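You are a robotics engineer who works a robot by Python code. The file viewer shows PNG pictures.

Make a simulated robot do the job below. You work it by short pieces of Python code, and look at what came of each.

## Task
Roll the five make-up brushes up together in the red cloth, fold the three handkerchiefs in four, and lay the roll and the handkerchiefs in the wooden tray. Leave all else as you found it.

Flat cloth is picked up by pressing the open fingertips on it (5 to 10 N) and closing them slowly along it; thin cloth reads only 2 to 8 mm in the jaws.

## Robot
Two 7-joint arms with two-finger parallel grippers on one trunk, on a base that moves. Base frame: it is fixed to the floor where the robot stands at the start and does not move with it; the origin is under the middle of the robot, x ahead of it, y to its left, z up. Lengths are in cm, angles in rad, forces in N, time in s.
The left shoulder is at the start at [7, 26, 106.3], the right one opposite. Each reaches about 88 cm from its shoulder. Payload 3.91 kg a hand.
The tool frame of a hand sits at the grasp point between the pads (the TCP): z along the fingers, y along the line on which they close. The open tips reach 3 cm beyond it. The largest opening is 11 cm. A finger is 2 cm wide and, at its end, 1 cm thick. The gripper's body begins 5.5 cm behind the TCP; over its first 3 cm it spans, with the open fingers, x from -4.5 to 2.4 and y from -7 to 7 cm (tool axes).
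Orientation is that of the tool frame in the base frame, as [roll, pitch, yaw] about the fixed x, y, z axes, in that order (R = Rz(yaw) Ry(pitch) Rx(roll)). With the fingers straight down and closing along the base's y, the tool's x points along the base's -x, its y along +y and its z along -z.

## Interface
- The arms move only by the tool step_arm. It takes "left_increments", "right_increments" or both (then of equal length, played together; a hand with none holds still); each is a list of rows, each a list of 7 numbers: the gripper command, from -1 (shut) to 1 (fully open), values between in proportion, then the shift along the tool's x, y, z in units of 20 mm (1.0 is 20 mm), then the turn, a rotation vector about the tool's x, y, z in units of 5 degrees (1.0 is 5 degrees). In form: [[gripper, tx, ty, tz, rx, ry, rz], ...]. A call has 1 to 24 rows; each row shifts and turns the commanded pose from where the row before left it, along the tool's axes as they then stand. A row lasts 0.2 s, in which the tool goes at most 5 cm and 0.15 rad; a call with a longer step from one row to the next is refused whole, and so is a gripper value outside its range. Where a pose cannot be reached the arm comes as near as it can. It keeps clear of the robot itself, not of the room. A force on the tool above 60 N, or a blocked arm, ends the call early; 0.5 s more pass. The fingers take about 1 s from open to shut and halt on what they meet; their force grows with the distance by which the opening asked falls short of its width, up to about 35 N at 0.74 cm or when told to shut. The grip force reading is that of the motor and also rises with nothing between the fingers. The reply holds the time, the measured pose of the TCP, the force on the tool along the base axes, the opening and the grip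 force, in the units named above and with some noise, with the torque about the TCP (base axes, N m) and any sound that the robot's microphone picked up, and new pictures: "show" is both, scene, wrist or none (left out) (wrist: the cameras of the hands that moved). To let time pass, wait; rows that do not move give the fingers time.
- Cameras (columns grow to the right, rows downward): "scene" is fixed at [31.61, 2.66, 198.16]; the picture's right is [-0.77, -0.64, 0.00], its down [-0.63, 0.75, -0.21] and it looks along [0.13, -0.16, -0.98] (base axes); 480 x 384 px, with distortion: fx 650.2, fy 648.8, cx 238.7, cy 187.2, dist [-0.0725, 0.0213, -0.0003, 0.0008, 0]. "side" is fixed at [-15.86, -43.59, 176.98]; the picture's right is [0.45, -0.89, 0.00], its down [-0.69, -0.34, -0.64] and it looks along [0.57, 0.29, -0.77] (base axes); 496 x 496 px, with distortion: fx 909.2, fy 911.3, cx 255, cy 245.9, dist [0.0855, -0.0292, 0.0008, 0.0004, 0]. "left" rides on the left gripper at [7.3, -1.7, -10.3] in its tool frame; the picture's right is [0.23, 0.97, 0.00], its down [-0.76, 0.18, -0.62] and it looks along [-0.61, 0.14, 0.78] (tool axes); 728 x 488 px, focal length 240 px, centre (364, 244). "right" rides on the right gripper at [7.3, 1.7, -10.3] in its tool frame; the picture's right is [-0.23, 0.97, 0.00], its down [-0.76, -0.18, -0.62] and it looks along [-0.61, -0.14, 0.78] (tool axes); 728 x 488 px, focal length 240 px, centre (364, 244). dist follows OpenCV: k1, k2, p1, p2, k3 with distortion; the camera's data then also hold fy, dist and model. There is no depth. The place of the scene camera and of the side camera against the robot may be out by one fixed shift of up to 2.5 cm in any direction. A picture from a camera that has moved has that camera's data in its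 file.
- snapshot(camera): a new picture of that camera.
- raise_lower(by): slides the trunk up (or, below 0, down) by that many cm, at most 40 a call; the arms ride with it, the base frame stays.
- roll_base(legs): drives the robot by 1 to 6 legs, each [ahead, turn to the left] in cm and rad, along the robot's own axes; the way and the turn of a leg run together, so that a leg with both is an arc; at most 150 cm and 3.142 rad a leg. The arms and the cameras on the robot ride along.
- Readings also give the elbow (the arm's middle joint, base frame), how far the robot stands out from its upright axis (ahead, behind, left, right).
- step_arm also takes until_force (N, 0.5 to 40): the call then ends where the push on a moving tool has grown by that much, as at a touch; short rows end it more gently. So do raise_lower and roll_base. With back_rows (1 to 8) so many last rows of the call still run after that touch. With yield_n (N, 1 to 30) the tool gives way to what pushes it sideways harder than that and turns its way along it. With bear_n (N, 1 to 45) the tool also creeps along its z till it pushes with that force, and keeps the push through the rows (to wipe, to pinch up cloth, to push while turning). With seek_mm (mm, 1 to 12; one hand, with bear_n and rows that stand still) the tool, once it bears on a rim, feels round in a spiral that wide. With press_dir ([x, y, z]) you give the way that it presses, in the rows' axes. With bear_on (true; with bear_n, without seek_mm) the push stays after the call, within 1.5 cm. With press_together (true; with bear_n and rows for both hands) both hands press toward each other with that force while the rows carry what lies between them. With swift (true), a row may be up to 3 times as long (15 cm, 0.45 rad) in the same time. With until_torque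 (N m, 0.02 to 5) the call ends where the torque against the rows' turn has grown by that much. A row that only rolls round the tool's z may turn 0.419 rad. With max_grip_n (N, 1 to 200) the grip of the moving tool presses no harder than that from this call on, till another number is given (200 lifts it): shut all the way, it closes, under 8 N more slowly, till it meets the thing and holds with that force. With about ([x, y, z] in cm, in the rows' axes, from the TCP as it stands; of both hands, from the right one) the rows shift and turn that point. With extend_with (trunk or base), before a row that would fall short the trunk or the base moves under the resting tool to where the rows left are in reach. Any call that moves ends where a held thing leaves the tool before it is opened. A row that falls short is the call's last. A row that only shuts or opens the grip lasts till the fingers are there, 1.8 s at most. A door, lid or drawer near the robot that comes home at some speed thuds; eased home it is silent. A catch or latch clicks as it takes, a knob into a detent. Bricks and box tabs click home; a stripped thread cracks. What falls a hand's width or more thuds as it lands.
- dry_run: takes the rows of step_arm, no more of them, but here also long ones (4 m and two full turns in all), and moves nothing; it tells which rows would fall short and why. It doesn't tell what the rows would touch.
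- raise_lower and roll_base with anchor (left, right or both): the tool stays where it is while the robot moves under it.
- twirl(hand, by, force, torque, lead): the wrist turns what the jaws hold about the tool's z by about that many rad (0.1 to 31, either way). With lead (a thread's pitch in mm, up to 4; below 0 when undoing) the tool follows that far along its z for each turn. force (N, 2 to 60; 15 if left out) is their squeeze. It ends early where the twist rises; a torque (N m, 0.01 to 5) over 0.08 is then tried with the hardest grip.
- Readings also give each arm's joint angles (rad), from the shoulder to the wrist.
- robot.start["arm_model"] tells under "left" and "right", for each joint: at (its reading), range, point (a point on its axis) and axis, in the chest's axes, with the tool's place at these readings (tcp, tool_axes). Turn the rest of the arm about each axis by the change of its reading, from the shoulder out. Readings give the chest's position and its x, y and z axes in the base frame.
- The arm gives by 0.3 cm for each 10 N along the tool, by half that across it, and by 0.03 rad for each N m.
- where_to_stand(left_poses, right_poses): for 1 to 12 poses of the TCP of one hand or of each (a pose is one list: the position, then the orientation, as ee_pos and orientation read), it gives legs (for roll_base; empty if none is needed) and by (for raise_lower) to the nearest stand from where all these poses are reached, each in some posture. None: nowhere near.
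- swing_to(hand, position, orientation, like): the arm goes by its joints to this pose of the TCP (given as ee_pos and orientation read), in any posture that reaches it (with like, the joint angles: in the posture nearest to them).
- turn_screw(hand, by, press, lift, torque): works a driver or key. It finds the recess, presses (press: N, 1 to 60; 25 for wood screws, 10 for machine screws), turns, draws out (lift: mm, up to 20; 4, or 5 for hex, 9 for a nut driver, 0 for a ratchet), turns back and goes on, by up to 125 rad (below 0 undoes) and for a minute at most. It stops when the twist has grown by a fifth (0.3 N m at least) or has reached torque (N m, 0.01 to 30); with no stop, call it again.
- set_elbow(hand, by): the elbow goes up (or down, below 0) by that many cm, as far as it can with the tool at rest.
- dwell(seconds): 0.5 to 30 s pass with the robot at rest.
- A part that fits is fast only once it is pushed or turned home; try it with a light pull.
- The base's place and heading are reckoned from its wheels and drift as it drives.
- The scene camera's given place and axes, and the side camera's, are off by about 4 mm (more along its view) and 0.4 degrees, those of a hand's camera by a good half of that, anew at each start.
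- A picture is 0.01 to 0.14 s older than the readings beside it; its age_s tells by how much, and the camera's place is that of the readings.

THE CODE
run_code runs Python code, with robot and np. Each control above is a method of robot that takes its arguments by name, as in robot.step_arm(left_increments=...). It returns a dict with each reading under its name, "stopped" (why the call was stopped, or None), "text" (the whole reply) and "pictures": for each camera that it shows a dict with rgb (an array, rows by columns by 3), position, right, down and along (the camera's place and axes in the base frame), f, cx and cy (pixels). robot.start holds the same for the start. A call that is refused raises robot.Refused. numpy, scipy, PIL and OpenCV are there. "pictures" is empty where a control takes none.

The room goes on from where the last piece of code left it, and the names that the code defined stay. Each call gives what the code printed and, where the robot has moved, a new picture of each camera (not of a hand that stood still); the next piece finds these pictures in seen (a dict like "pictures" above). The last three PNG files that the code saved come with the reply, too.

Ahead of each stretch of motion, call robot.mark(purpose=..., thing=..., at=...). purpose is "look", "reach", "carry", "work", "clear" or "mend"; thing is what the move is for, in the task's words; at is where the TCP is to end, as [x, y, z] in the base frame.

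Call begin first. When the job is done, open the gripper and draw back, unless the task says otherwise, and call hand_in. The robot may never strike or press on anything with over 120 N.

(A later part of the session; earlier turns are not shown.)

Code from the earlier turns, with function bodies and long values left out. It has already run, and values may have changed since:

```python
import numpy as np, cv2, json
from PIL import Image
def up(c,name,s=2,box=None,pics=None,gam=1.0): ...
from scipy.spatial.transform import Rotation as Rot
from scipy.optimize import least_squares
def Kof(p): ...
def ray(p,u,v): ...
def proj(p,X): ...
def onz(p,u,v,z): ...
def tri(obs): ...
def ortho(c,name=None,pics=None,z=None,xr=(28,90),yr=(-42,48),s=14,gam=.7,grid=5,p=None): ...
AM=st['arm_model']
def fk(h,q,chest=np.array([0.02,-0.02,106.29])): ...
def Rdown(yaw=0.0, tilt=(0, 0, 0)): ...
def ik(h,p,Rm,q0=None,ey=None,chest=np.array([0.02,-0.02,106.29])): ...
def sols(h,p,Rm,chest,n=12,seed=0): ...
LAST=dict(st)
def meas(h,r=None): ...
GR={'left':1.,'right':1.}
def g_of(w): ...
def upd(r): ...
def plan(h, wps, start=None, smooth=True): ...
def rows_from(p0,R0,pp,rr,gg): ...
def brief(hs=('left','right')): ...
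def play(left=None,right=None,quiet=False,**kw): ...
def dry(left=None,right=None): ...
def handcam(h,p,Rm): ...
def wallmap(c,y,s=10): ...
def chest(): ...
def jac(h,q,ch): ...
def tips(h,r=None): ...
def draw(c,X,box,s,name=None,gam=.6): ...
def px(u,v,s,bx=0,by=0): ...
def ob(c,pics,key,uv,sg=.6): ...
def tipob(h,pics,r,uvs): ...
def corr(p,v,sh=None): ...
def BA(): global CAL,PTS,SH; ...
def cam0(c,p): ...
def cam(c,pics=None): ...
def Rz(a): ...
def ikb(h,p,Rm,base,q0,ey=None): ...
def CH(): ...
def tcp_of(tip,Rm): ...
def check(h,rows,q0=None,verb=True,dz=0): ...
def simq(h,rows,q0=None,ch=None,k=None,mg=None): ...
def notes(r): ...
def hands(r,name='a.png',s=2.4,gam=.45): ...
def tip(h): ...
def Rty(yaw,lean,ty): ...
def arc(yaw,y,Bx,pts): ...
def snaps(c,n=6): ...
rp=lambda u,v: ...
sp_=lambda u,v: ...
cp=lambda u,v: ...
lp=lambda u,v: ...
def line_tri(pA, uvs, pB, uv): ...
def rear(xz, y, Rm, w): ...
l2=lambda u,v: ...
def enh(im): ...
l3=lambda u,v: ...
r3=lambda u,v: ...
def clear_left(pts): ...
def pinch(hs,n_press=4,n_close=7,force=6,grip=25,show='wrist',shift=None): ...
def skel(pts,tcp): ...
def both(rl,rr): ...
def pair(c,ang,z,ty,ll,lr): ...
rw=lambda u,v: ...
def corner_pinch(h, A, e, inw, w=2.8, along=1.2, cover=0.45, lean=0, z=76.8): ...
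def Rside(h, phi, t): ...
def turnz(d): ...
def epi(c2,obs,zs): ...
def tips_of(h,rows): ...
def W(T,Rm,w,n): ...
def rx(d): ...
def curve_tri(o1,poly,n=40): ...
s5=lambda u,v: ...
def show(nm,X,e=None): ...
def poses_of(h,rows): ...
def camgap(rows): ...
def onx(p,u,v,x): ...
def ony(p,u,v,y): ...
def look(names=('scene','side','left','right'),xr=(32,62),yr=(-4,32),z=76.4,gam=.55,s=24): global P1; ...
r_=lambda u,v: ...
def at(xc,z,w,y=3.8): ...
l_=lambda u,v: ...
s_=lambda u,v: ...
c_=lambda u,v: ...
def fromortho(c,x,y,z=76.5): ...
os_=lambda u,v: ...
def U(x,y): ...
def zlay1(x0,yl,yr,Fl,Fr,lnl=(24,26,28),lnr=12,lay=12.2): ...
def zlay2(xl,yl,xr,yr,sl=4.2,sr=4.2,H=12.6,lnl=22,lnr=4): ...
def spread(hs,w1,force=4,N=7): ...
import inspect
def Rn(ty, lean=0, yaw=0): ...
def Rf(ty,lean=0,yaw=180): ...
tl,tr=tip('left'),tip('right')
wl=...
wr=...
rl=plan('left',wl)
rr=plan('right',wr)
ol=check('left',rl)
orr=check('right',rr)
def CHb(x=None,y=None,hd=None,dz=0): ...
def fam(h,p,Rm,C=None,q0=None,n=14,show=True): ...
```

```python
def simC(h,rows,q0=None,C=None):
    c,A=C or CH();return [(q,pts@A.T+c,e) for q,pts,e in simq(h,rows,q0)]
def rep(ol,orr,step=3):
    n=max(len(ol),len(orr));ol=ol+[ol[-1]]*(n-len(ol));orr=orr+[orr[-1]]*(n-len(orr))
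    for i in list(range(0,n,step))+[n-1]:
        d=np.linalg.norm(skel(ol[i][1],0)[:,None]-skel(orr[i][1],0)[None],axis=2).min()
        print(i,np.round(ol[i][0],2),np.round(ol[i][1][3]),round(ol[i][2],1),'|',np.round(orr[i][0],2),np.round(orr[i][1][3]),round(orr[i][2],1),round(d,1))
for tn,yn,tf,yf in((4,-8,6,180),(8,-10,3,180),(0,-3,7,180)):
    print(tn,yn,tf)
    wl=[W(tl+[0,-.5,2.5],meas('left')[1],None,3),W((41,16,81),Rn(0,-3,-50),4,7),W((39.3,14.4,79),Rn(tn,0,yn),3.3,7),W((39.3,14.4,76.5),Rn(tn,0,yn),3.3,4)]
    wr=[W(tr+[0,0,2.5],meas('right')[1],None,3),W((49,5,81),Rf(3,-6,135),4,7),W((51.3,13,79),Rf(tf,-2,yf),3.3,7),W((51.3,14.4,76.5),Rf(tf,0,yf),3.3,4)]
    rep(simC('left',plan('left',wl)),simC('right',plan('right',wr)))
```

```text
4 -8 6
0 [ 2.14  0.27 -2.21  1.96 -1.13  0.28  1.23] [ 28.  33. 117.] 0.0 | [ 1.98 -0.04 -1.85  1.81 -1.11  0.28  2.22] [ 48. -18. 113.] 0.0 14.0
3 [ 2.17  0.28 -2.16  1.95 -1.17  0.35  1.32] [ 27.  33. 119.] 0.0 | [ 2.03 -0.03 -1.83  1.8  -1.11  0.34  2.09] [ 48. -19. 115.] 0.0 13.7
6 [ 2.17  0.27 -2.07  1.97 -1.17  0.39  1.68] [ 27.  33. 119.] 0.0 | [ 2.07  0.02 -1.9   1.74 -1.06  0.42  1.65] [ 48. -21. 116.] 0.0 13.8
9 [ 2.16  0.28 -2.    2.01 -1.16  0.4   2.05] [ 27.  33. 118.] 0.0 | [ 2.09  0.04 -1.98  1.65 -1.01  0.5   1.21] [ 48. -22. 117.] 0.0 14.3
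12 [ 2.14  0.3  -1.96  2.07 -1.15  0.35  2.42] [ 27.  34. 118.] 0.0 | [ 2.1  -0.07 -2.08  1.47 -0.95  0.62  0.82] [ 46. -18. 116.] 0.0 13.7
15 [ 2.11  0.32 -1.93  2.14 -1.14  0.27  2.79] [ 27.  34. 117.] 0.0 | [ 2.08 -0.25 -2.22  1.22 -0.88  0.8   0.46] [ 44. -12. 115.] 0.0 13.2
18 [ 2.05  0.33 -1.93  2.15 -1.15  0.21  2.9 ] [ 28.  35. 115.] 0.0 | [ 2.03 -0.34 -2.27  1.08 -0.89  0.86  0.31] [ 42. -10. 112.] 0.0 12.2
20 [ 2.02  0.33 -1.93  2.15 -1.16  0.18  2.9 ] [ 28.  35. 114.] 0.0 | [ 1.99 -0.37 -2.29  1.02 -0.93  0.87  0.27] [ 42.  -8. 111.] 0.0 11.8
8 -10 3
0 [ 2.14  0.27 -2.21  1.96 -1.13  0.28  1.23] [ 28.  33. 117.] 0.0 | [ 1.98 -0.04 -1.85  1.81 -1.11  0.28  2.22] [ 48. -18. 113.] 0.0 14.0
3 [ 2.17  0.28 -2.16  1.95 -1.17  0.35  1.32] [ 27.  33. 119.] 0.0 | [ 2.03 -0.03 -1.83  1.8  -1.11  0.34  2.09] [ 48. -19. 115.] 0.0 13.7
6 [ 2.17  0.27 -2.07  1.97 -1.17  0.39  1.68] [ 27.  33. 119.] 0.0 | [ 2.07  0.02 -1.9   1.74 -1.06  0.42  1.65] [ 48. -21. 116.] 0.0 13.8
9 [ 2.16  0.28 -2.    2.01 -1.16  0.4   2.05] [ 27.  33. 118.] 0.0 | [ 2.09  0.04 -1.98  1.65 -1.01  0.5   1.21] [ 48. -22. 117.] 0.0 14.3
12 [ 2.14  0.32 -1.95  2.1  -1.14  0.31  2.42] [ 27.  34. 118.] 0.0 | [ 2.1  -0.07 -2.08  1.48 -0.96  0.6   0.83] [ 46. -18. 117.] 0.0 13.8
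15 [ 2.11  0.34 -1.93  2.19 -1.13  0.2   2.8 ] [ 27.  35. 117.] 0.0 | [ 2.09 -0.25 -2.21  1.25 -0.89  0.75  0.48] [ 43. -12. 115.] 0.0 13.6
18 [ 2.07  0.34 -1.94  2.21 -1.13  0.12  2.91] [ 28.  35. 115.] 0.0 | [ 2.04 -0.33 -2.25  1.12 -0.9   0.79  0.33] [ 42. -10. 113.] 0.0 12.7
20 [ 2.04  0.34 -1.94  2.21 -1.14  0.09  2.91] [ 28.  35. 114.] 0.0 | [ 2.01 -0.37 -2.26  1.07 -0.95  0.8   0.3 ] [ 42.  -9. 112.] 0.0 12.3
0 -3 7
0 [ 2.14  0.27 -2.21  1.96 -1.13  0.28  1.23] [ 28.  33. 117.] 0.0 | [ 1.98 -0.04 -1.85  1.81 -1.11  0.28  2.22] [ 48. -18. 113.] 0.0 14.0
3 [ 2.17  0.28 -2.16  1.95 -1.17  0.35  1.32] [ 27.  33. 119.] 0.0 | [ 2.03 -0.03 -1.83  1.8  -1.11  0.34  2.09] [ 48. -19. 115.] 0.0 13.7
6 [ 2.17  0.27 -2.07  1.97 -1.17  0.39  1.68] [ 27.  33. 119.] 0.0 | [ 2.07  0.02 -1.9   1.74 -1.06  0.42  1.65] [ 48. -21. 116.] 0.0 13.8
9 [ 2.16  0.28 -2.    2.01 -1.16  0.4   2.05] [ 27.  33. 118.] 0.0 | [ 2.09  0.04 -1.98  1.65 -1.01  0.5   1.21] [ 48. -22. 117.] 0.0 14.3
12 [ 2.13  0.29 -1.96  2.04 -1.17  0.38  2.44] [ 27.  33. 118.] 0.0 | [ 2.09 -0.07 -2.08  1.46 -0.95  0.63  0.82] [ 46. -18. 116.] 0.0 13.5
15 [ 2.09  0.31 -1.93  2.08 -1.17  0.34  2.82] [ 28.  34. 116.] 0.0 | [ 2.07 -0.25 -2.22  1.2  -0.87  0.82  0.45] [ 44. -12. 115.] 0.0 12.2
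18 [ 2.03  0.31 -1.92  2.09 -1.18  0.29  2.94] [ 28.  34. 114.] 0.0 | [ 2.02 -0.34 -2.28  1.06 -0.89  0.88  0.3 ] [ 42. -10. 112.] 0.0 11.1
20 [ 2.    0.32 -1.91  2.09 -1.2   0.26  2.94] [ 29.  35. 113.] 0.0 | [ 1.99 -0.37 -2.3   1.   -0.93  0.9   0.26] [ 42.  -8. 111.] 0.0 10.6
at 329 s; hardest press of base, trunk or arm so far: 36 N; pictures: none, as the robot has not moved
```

```python
def rows_turn(h,pose,dh,n=6,g=None):
    # tool rows that mimic a base turn by dh under an anchored tool
    c,A=CH();p,Rm=pose;pp=[];rr_=[]
    for i in range(1,n+1):
        Z=Rot.from_euler('z',-dh*i/n).as_matrix();pp.append(c+Z@(p-c));rr_.append(Z@Rm)
    return rows_from(p,Rm,np.array(pp),np.array(rr_),np.full(n,GR[h] if g is None else g))
def poseC(h,q,C):
    c,A=C;a,B,_=fk(h,q,np.zeros(3));return A@a+c,A@B
HD=0.56;C1=CHb(hd=HD);hd0=np.arctan2(CH()[1][1,0],CH()[1][0,0])
Q={}
for h,T in(('left',tl),('right',tr)):
    r1=plan(h,[W(T+[0,0,2.5],meas(h)[1],None,3)]);o=simC(h,r1)
    o=simC(h,rows_turn(h,poseC(h,o[-1][0],CH()),HD-hd0),o[-1][0]);Q[h]=o[-1][0]
for tn,yn,tf,yf in((8,0,8,180),):
    wl=[W((41,17,81),Rn(2,-2,-50),4,7),W((39.3,14.4,79),Rn(tn,0,yn),3.3,7),W((39.3,14.4,76.5),Rn(tn,0,yn),3.3,4),W((39.3,14.4,90),Rn(tn,0,yn),0,8)]
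    wr=[W((49,8,81),Rf(4,-5,135),4,7),W((51.3,14,79),Rf(tf,0,yf),3.3,7),W((51.3,14.4,76.5),Rf(tf,0,yf),3.3,4),W((51.3,14.4,90),Rf(tf,0,yf),0,8)]
    ol=simC('left',plan('left',wl,start=poseC('left',Q['left'],C1)),Q['left'],C1);orr=simC('right',plan('right',wr,start=poseC('right',Q['right'],C1)),Q['right'],C1)
    rep(ol,orr)
def Rs_(h,ty,ln):  # side by side: wrist toward +x by ty, outward by ln
    return Rty(-90,ln,ty) if h=='left' else Rty(90,-ln,ty)
print(Rs_('left',30,10)[:,2],Rs_('right',30,10)[:,2])
```

```text
0 [ 2.12  0.01 -2.12  1.68 -1.15  0.41  1.13] [ 23.  30. 117.] 0.0 | [ 2.03  0.23 -1.85  2.05 -1.14  0.26  2.29] [ 53. -17. 115.] 0.0 13.8
3 [ 2.11  0.04 -2.02  1.71 -1.17  0.42  1.47] [ 23.  30. 117.] 0.0 | [ 2.05  0.26 -1.89  1.93 -1.12  0.34  1.8 ] [ 53. -18. 115.] 0.0 13.8
6 [ 2.09  0.07 -1.91  1.77 -1.19  0.4   1.84] [ 22.  31. 117.] 0.0 | [ 2.08  0.26 -1.96  1.78 -1.1   0.44  1.33] [ 53. -18. 116.] 0.0 13.1
9 [ 2.05  0.1  -1.84  1.86 -1.2   0.33  2.28] [ 22.  33. 116.] 0.0 | [ 2.07  0.16 -2.04  1.6  -1.06  0.56  0.91] [ 52. -15. 116.] 0.0 13.2
12 [ 2.01  0.12 -1.8   1.94 -1.21  0.23  2.73] [ 22.  33. 114.] 0.0 | [ 2.06  0.03 -2.16  1.41 -1.01  0.69  0.52] [ 50. -11. 115.] 0.0 14.5
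15 [ 1.96  0.12 -1.8   1.96 -1.22  0.16  2.86] [ 23.  34. 113.] 0.0 | [ 2.03 -0.   -2.19  1.36 -0.98  0.7   0.4 ] [ 49. -10. 114.] 0.0 14.8
18 [ 1.94  0.12 -1.79  1.96 -1.23  0.14  2.86] [ 23.  34. 112.] 0.0 | [ 2.01 -0.   -2.18  1.36 -1.    0.69  0.39] [ 50.  -9. 113.] 0.0 14.8
21 [ 2.06  0.13 -1.72  1.94 -1.27  0.29  2.84] [ 21.  33. 116.] 0.0 | [ 2.12 -0.01 -2.17  1.32 -1.05  0.81  0.35] [ 48. -10. 117.] 0.0 14.8
24 [ 2.19  0.14 -1.7   1.87 -1.28  0.44  2.8 ] [ 19.  32. 121.] 0.0 | [ 2.23 -0.05 -2.2   1.24 -1.11  0.96  0.28] [ 45. -10. 120.] 0.0 13.9
25 [ 2.21  0.14 -1.71  1.87 -1.27  0.46  2.79] [ 19.  32. 121.] 0.0 | [ 2.24 -0.05 -2.2   1.23 -1.12  0.97  0.27] [ 45. -10. 121.] 0.0 13.7
[-0.49  0.17 -0.85] [-0.49 -0.17 -0.85]
at 329 s; hardest press of base, trunk or arm so far: 36 N; pictures: none, as the robot has not moved
```

```python
def pairposes(c,az,half,tn,tf,lean):
    # c centre of the two tips; az (deg) of the left->right line; tn/tf outward tilts; lean: wrists lead along the drag way
    Z=Rot.from_euler('z',az,degrees=True).as_matrix();e=Z[:,0];c=np.array(c,float)
    return (c-e*half,Z@Rn(tn,lean,0)),(c+e*half,Z@Rf(tf,lean,180))
def pairplan(keys,start=None,wl=0,wr=0):
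    L=[];R_=[]
    for c,az,half,tn,tf,lean,n in keys:
        a,b=pairposes(c,az,half,tn,tf,lean);L.append(W(a[0],a[1],wl,n));R_.append(W(b[0],b[1],wr,n))
    return plan('left',L,start=start and start[0]),plan('right',R_,start=start and start[1])
ql,qr=ol[-1][0],orr[-1][0]
for HD2 in (0.05,-0.1):
    C2=CHb(hd=HD2);st=(poseC('left',ql,C2),poseC('right',qr,C2));print(HD2,st[0][0],st[1][0])
    rl,rr=pairplan([((43,-18,93),-62,6,10,5,8,8),((34.3,-21.3,89),-90,6,13,2,20,8),((38,-21.3,86),-90,6,13,2,26,5),((45,-21.3,78.6),-90,6,13,2,33,8)],st)
    rep(simC('left',rl,ql,C2),simC('right',rr,qr,C2))
```

```text
0.05 [46.99 -7.11 92.97] [ 58.19 -13.37  92.97]
0 [ 2.21  0.15 -1.71  1.87 -1.25  0.47  2.73] [ 38.  19. 121.] 0.0 | [ 2.23 -0.04 -2.18  1.24 -1.15  0.96  0.33] [ 40. -32. 121.] 0.0 13.8
3 [ 2.22  0.16 -1.67  1.9  -1.19  0.53  2.6 ] [ 37.  19. 122.] 0.0 | [ 2.28  0.11 -2.05  1.48 -1.24  0.87  0.6 ] [ 40. -38. 122.] 0.0 14.5
6 [ 2.23  0.15 -1.6   1.92 -1.14  0.59  2.49] [ 37.  18. 122.] 0.0 | [ 2.34  0.29 -1.96  1.78 -1.26  0.85  0.96] [ 38. -44. 124.] 0.0 14.6
9 [ 2.2   0.14 -1.57  1.94 -1.08  0.65  2.37] [ 38.  18. 121.] 0.0 | [ 2.37  0.39 -1.91  1.98 -1.23  0.87  1.28] [ 37. -48. 124.] 0.0 14.4
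12 [ 2.14  0.12 -1.57  1.95 -1.03  0.68  2.27] [ 39.  18. 119.] 0.0 | [ 2.33  0.49 -1.83  2.18 -1.16  0.88  1.64] [ 36. -51. 122.] 0.0 14.4
15 [ 2.08  0.1  -1.6   1.93 -0.99  0.73  2.1 ] [ 40.  17. 117.] 0.0 | [ 2.28  0.54 -1.81  2.27 -1.11  0.87  1.91] [ 37. -53. 120.] 0.0 14.6
18 [ 2.04  0.09 -1.66  1.85 -0.99  0.77  2.01] [ 41.  16. 116.] 0.0 | [ 2.22  0.52 -1.87  2.18 -1.13  0.88  1.8 ] [ 39. -52. 119.] 0.0 14.6
21 [ 2.    0.06 -1.75  1.72 -0.99  0.83  1.89] [ 42.  15. 114.] 0.0 | [ 2.16  0.47 -1.96  2.05 -1.17  0.89  1.64] [ 40. -51. 117.] 0.0 14.6
24 [ 1.95  0.01 -1.87  1.55 -0.98  0.89  1.74] [ 43.  14. 112.] 0.0 | [ 2.09  0.41 -2.06  1.88 -1.18  0.88  1.48] [ 42. -48. 115.] 0.0 14.6
27 [ 1.91 -0.05 -1.97  1.4  -0.97  0.97  1.63] [ 43.  11. 110.] 0.0 | [ 2.03  0.34 -2.14  1.73 -1.19  0.92  1.35] [ 44. -46. 113.] 0.0 14.6
28 [ 1.9  -0.06 -1.98  1.37 -0.97  1.    1.62] [ 44.  11. 110.] 0.0 | [ 2.02  0.33 -2.16  1.71 -1.2   0.93  1.33] [ 44. -46. 113.] 0.0 14.6
-0.1 [ 47.19 -13.93  92.97] [ 57.33 -21.8   92.97]
0 [ 2.21  0.16 -1.71  1.88 -1.25  0.47  2.75] [ 42.  13. 121.] 0.0 | [ 2.24 -0.05 -2.19  1.23 -1.15  0.97  0.31] [ 37. -37. 121.] 0.0 13.7
3 [ 2.23  0.23 -1.66  1.96 -1.2   0.52  2.66] [ 42.  16. 122.] 0.0 | [ 2.27  0.01 -2.08  1.39 -1.23  0.92  0.52] [ 36. -39. 122.] 0.0 14.4
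6 [ 2.24  0.29 -1.59  2.06 -1.16  0.57  2.61] [ 41.  18. 122.] 0.0 | [ 2.32  0.11 -1.97  1.61 -1.26  0.89  0.83] [ 34. -42. 124.] 0.0 14.6
9 [ 2.2   0.31 -1.56  2.09 -1.11  0.62  2.51] [ 42.  19. 121.] 0.0 | [ 2.33  0.19 -1.89  1.8  -1.24  0.9   1.14] [ 34. -45. 124.] 0.0 14.4
12 [ 2.13  0.29 -1.55  2.11 -1.04  0.64  2.41] [ 43.  18. 119.] 0.0 | [ 2.29  0.3  -1.81  2.02 -1.2   0.89  1.49] [ 33. -50. 123.] 0.0 14.4
15 [ 2.07  0.26 -1.57  2.08 -1.    0.67  2.24] [ 45.  17. 117.] 0.0 | [ 2.22  0.37 -1.77  2.12 -1.17  0.88  1.75] [ 34. -52. 121.] 0.0 14.6
18 [ 2.02  0.27 -1.62  2.01 -1.    0.7   2.14] [ 45.  17. 115.] 0.0 | [ 2.18  0.33 -1.84  2.02 -1.19  0.9   1.64] [ 36. -51. 119.] 0.0 14.6
21 [ 1.97  0.26 -1.7   1.89 -1.01  0.75  2.01] [ 46.  16. 113.] 0.0 | [ 2.13  0.27 -1.94  1.87 -1.21  0.93  1.49] [ 37. -49. 118.] 0.0 14.6
24 [ 1.91  0.22 -1.81  1.74 -1.01  0.78  1.85] [ 47.  15. 111.] 0.0 | [ 2.07  0.18 -2.07  1.69 -1.21  0.95  1.34] [ 39. -46. 116.] 0.0 14.6
27 [ 1.87  0.19 -1.89  1.6  -1.01  0.84  1.73] [ 48.  14. 109.] 0.0 | [ 2.02  0.1  -2.19  1.53 -1.2   1.02  1.21] [ 41. -43. 114.] 0.0 14.6
28 [ 1.87  0.18 -1.9   1.58 -1.01  0.86  1.72] [ 48.  14. 109.] 0.0 | [ 2.01  0.08 -2.2   1.5  -1.21  1.04  1.18] [ 41. -43. 113.] 0.0 14.6
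at 329 s; hardest press of base, trunk or arm so far: 36 N; pictures: none, as the robot has not moved
```

```python
robot.mark(purpose='reach',thing='white handkerchief (both ends of its centre line, for the second fold)',at=[39.3,14.4,79.4])
wl=[W(tl+[0,-.3,2.3],meas('left')[1],None,3),W((40.5,16.5,81.5),Rn(1,-3,-50),3.6,8)]
wr=[W(tr+[0,0,2.3],meas('right')[1],None,3),W((49.5,8,81.5),Rf(5,-6,135),3.6,8)]
rl,rr=plan('left',wl),plan('right',wr)
if both(rl,rr):
    play(rl,rr)
    r=upd(robot.roll_base(legs=[[0,0.23]],anchor='both'));print(r['stopped'],r['robot x, y, heading']);brief(['left','right'])
    look(xr=(34,56),yr=(-2,30),s=26)
```

```text
left: end elbow [ 26.32  33.41 118.87] q [ 2.18  0.3  -2.    2.04 -1.16  0.38  2.06] err 0.00 elbow ymax/xmax 33.4/27.7 gaps wall/dryer [1.49 5.66]
right: end elbow [ 46.82 -18.99 116.45] q [ 2.09 -0.04 -2.02  1.5  -0.99  0.6   1.16] err 0.00 elbow ymax/xmax -18.3/48.2
arm-arm min 12.9 end 13.5
dry: every row is in reach
left pos [40.47 16.3  84.17] F [0.6 0.9 0. ] w 3.63 gf 0.1 elb [ 26.4  33.1 119.1] q [ 2.19  0.29 -2.02  2.04 -1.13  0.39  2.06]
right pos [49.76  7.71 84.19] F [ 0.6 -0.1 -0.3] w 3.5 gf 0.1 elb [ 47.1 -19.  116.1] q [ 2.08 -0.04 -2.01  1.49 -1.    0.6   1.16]
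None [1.84, -11.92, 0.562]
left pos [40.5  16.24 84.18] F [ 0.4  1.4 -0.1] w 3.63 gf 0.1 elb [ 22.3  29.6 118.6] q [ 2.15  0.02 -1.98  1.78 -1.11  0.46  1.88]
right pos [49.88  7.55 84.19] F [ 0.5  0.2 -0.3] w 3.5 gf 0.1 elb [ 53.  -19.  116.7] q [ 2.11  0.27 -2.02  1.79 -1.03  0.47  1.32]
at 335 s; hardest press of base, trunk or arm so far: 36 N; pictures: scene, right, left, side, g1.png, g2.png, g3.png
```

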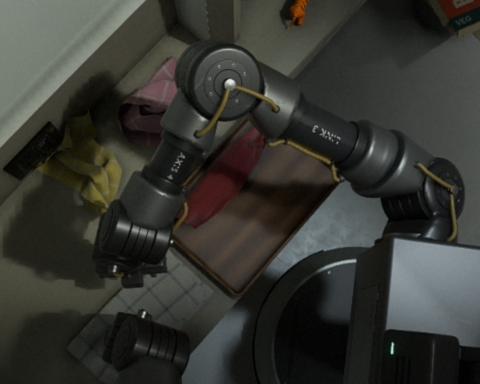

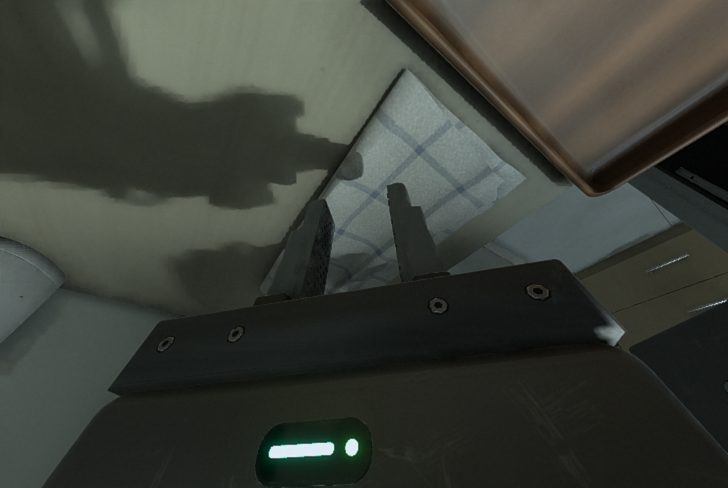

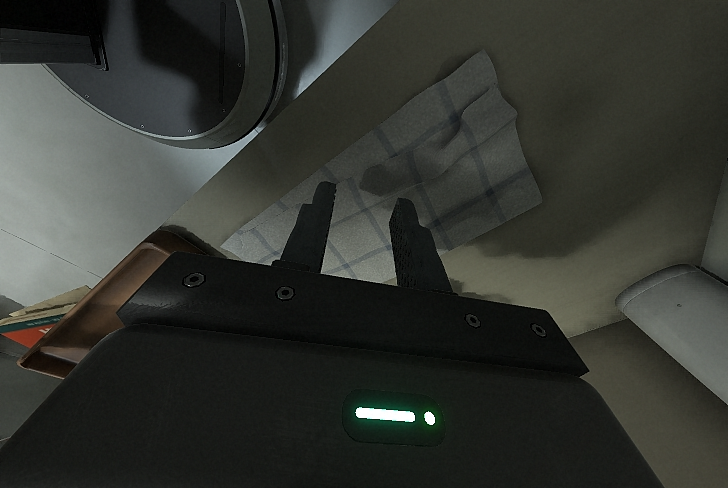

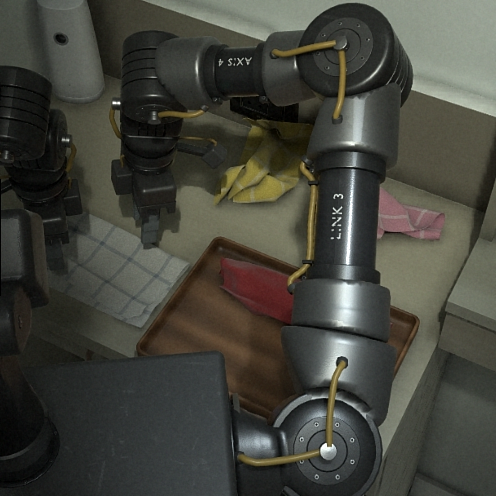

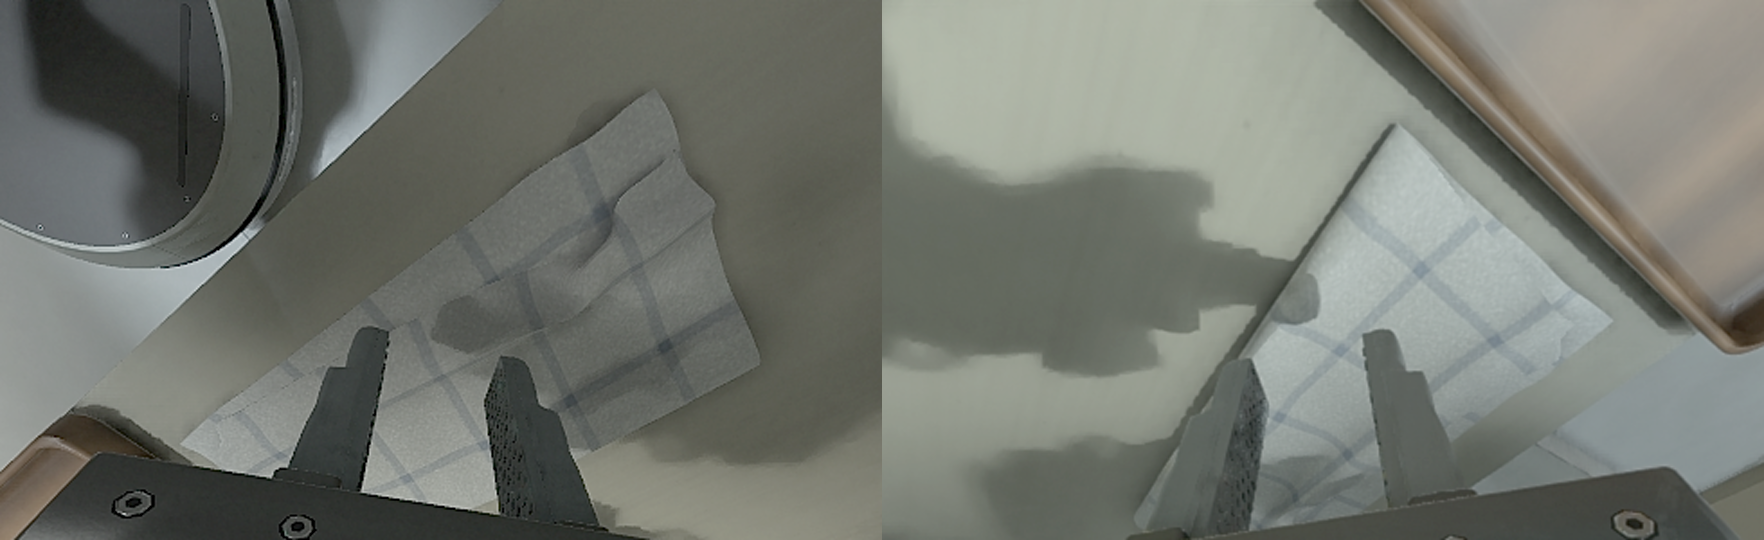

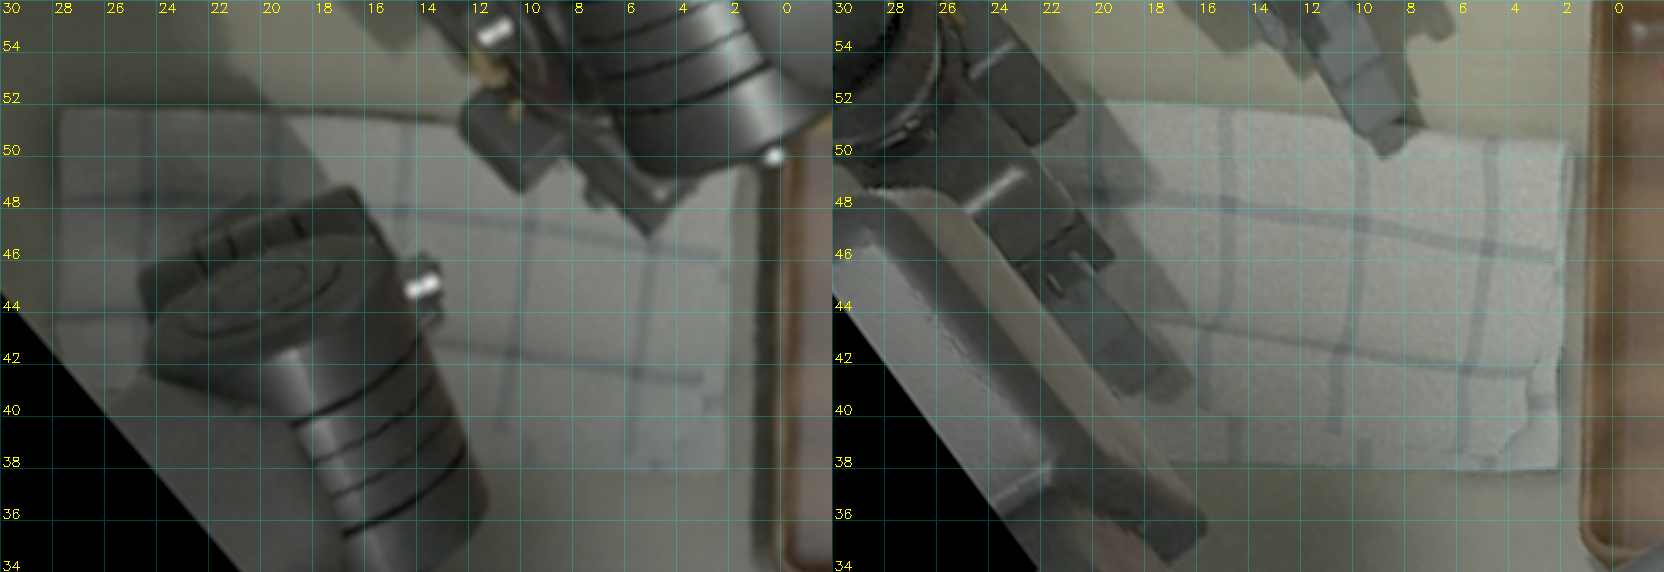

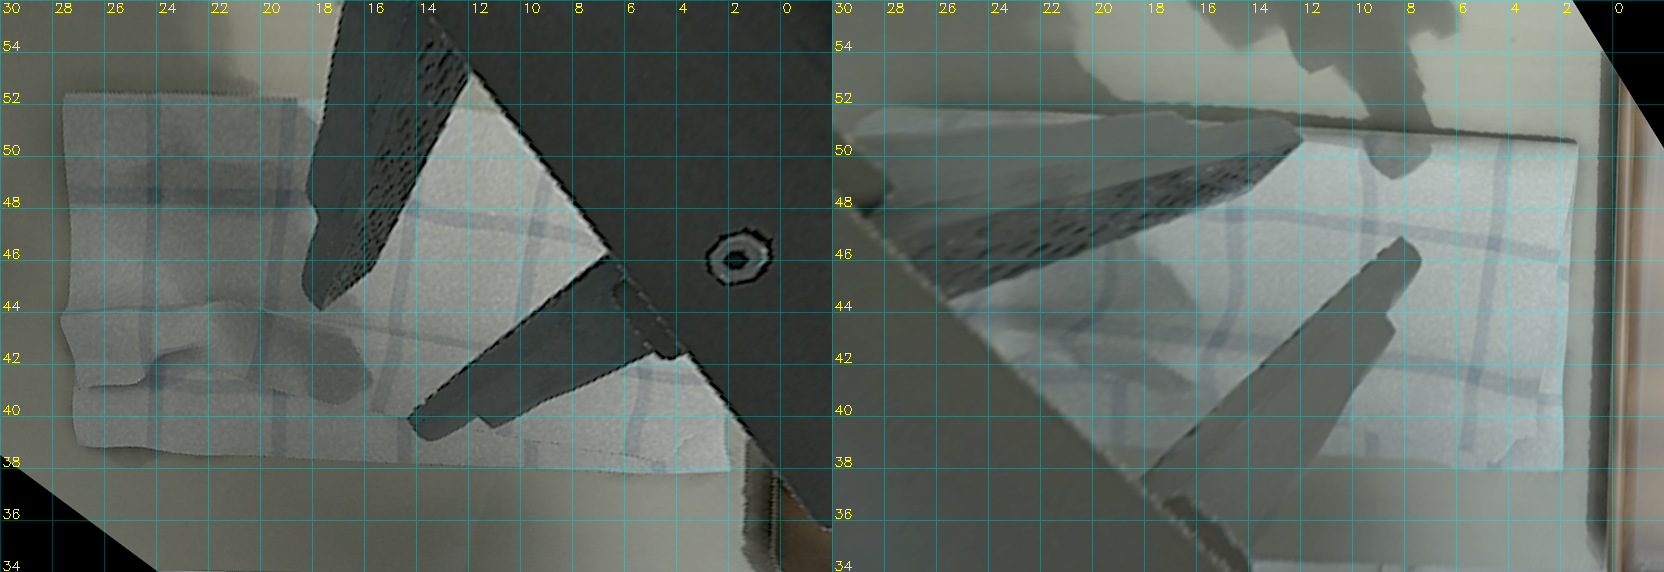

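```python
P2={c:snaps(c,12) for c in ('left','right')}
def crop(p,box,s,name=None,lo=1,hi=99.7):
    im=p['rgb'][box[1]:box[3],box[0]:box[2]].astype(float);g=im.mean(2);a,b=np.percentile(g,lo),np.percentile(g,hi)
    g=np.clip((g-a)/(b-a),0,1);I=Image.fromarray((g*255).astype(np.uint8)).resize(((box[2]-box[0])*s,(box[3]-box[1])*s),Image.BICUBIC)
    if name:I.save(name)
    return np.array(I)
crop(cam('left',P2),(330,40,560,250),6,'a.png')
crop(cam('right',P2),(320,55,540,270),6,'b.png')
Image.fromarray(np.hstack([ortho(c,None,P2,z=76.35,xr=(36,54),yr=(7,22),s=56,grid=1,gam=.6) for c in('left','right')])).save('c.png')
```

```text
at 335 s; hardest press of base, trunk or arm so far: 36 N; pictures: a.png, b.png, c.png
```

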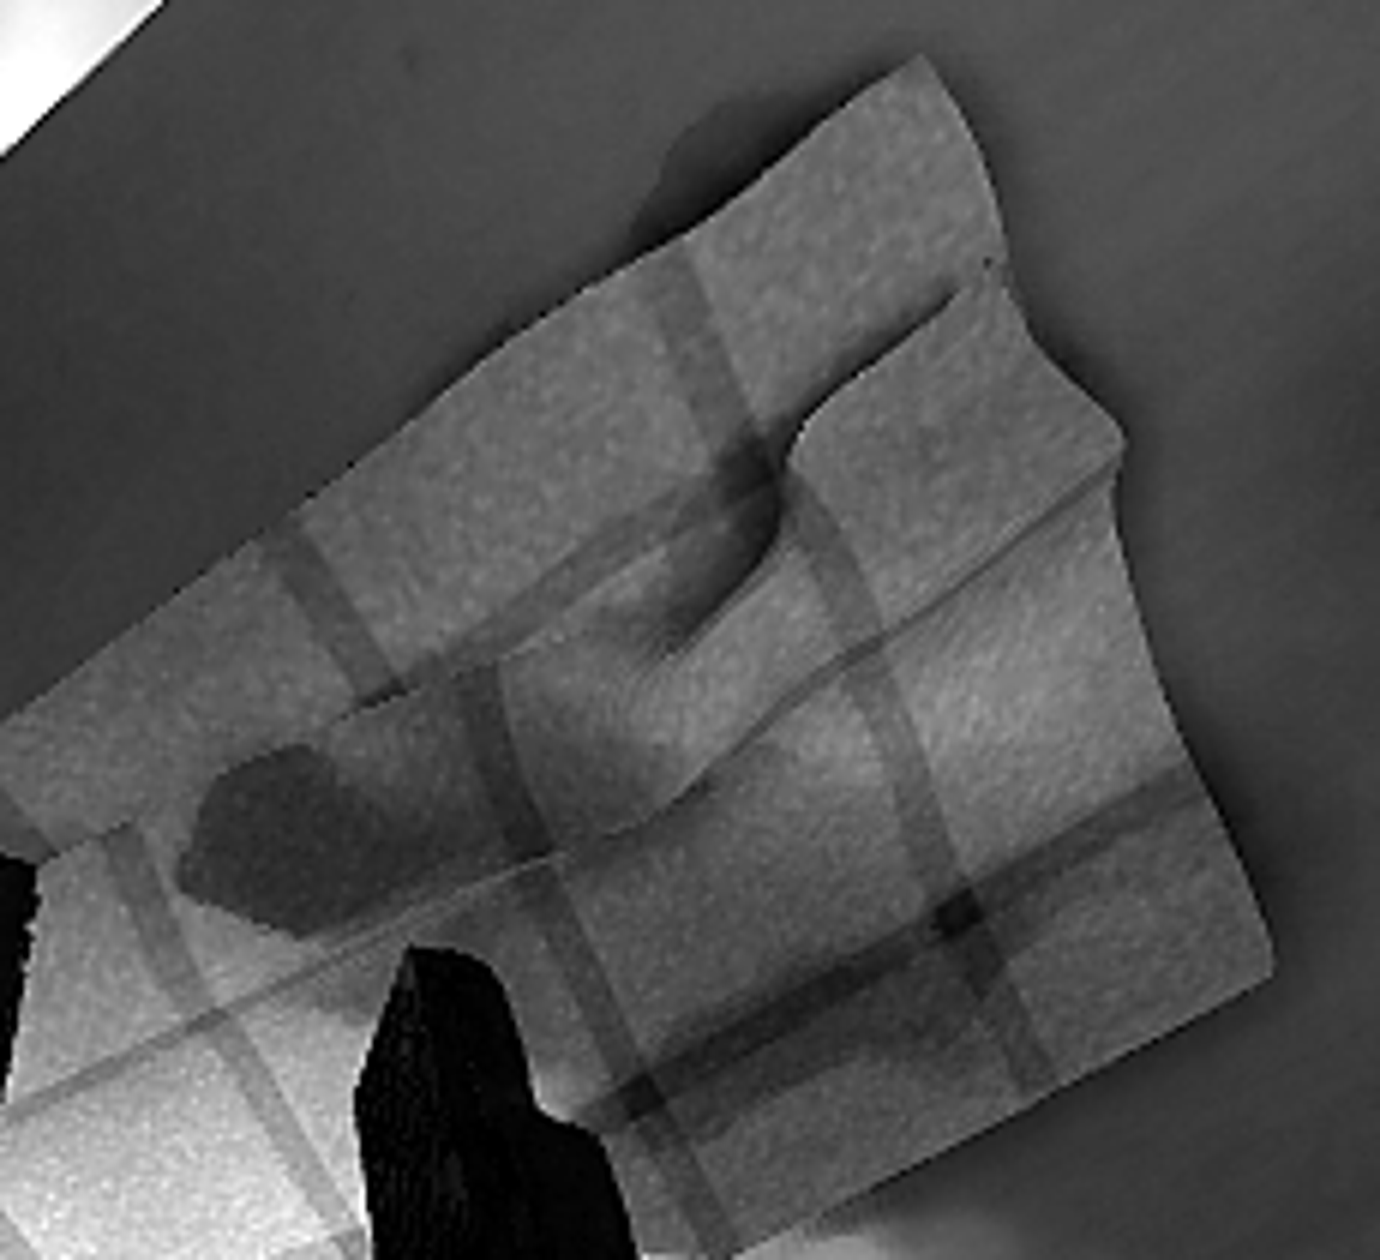

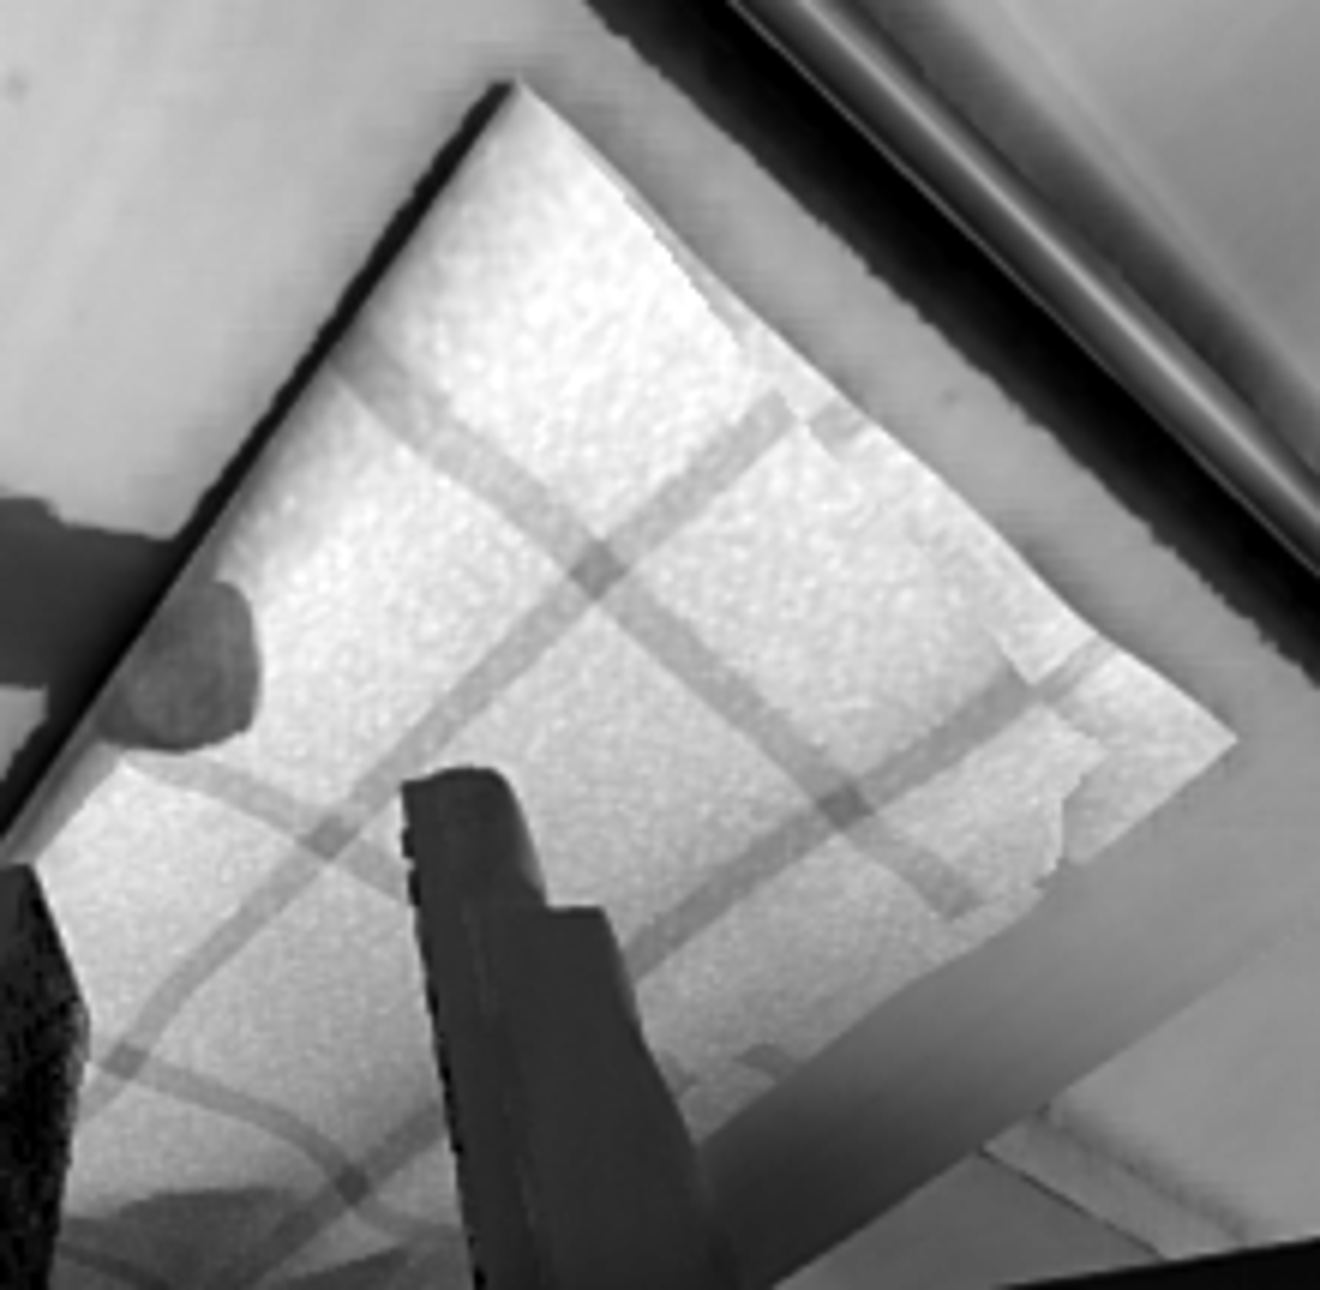

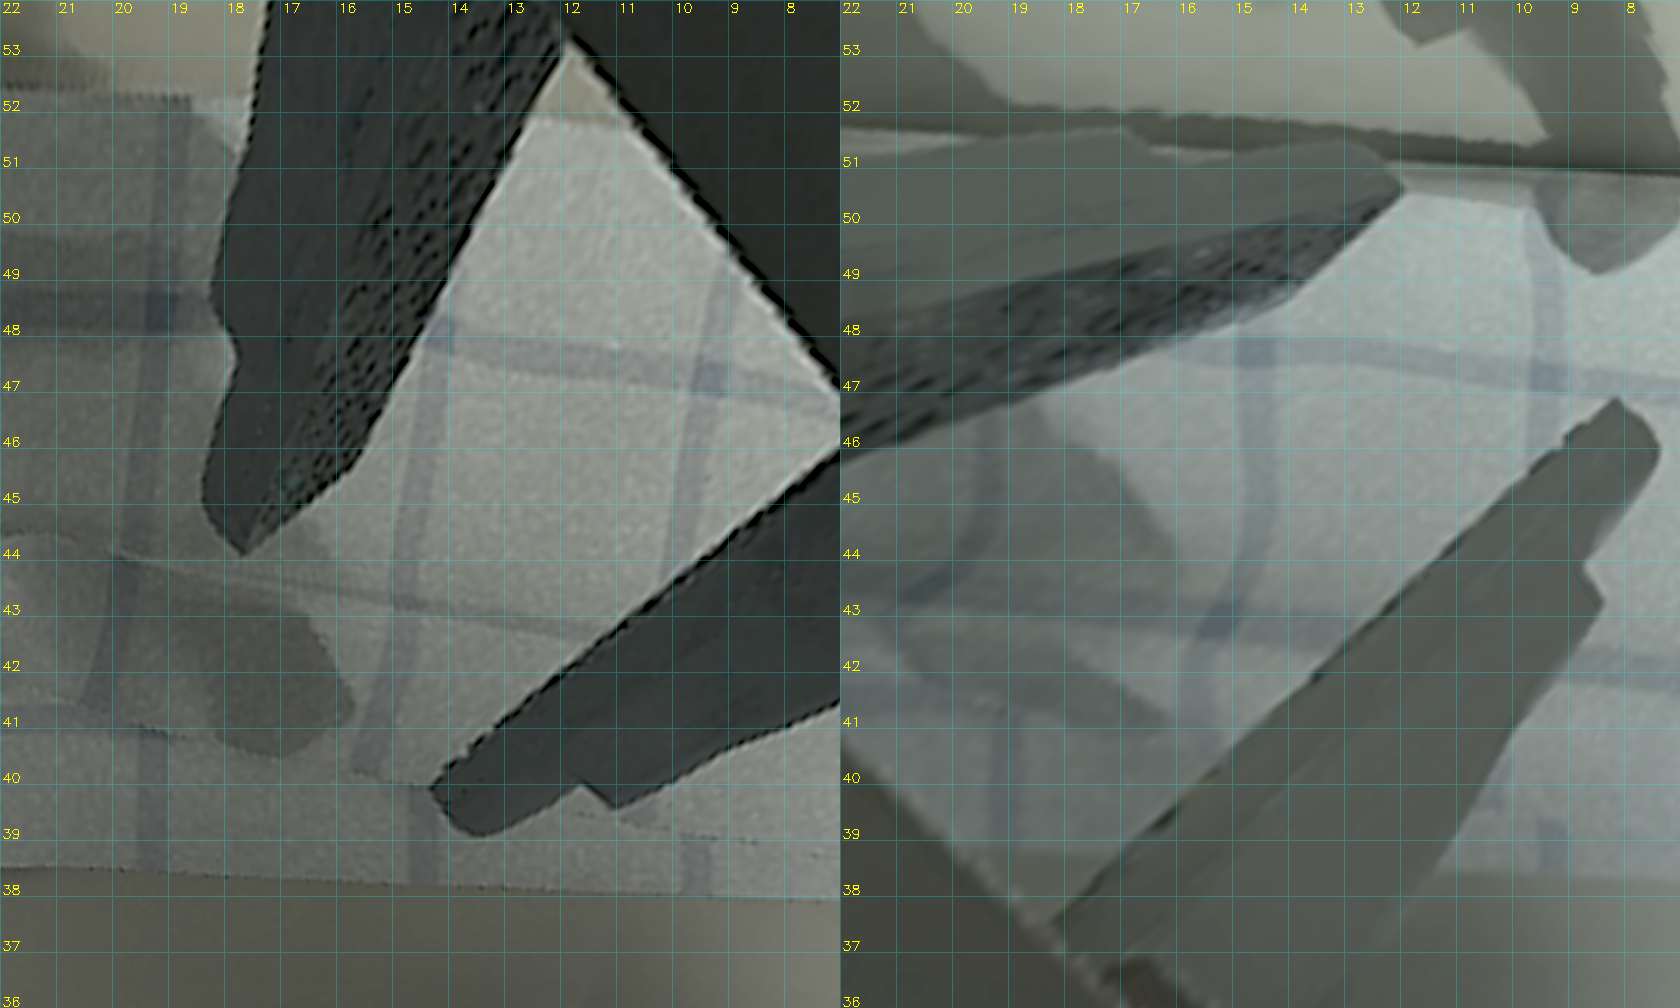

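```python
RL=Rn(4,0,-4);RR=Rf(6,0,177)
TL=np.array([38.4,15.05,76.75]);TR=np.array([51.45,14.85,77.0])
wl=[W(TL+[0.2,0,2.0],Rn(4,0,-10),4.3,7),W(TL,RL,4.3,4)]
wr=[W(TR+[0,-0.4,2.0],Rf(6,-1,172),4.3,7),W(TR,RR,4.3,4)]
rl,rr=plan('left',wl),plan('right',wr)
print(both(rl,rr));rep(simC('left',rl),simC('right',rr))
```

```text
left: end elbow [ 22.92  33.33 113.7 ] q [ 2.    0.1  -1.88  1.94 -1.16  0.24  2.78] err 0.00 elbow ymax/xmax 33.3/22.9 gaps wall/dryer [1.57 9.79]
right: end elbow [ 48.99  -8.86 114.07] q [ 2.03 -0.02 -2.21  1.37 -0.96  0.67  0.48] err 0.00 elbow ymax/xmax -8.9/52.7
arm-arm min 13.2 end 14.7
dry: every row is in reach
True
0 [ 2.14  0.04 -1.97  1.79 -1.12  0.44  1.98] [ 22.  30. 118.] 0.0 | [ 2.11  0.25 -2.03  1.76 -1.02  0.49  1.22] [ 53. -18. 117.] 0.0 13.5
3 [ 2.1   0.07 -1.92  1.86 -1.13  0.37  2.33] [ 22.  32. 117.] 0.0 | [ 2.09  0.13 -2.11  1.57 -0.99  0.59  0.89] [ 51. -14. 116.] 0.0 13.4
6 [ 2.06  0.1  -1.89  1.93 -1.13  0.29  2.67] [ 22.  33. 116.] 0.0 | [ 2.08  0.   -2.21  1.41 -0.95  0.69  0.58] [ 49. -10. 116.] 0.0 14.6
9 [ 2.01  0.1  -1.88  1.94 -1.15  0.24  2.76] [ 23.  33. 114.] 0.0 | [ 2.04 -0.02 -2.21  1.38 -0.95  0.67  0.5 ] [ 49.  -9. 114.] 0.0 14.8
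10 [ 2.    0.1  -1.88  1.94 -1.16  0.24  2.78] [ 23.  33. 114.] 0.0 | [ 2.03 -0.02 -2.21  1.37 -0.96  0.67  0.48] [ 49.  -9. 114.] 0.0 14.7
at 335 s; hardest press of base, trunk or arm so far: 36 N; pictures: scene, side
```

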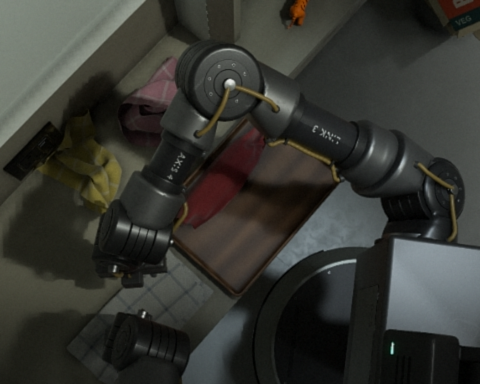

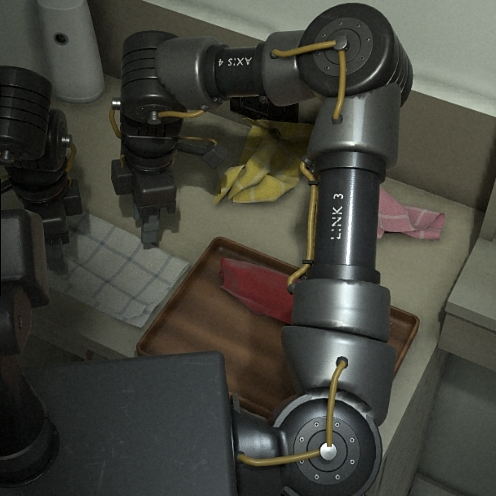

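```python
play(rl,rr)
P2={c:snaps(c,8) for c in ('left','right')}
Image.fromarray(np.hstack([crop(cam('left',P2),(220,90,540,300),3),crop(cam('right',P2),(190,90,510,300),3)])).save('a.png')
Image.fromarray(np.hstack([ortho(c,None,P2,z=76.35,xr=(35,55),yr=(7,22),s=50,grid=1,gam=.6) for c in('left','right')])).save('c.png')
print(tip('left'),tip('right'))
```

```text
left pos [38.21 15.05 79.77] F [0.2 0.7 0.4] w 4.22 gf 0.0 elb [ 22.9  33.1 114.1] q [ 2.01  0.1  -1.89  1.94 -1.14  0.24  2.79]
right pos [51.83 14.84 80.04] F [0.3 0.4 1.3] w 4.19 gf 0.1 elb [ 48.9  -8.9 114.2] q [ 2.04 -0.02 -2.23  1.38 -0.94  0.68  0.48]
[38.42 15.07 76.78] [51.51 14.85 77.06]
at 337 s; hardest press of base, trunk or arm so far: 36 N; pictures: scene, right, left, side, a.png, c.png
```

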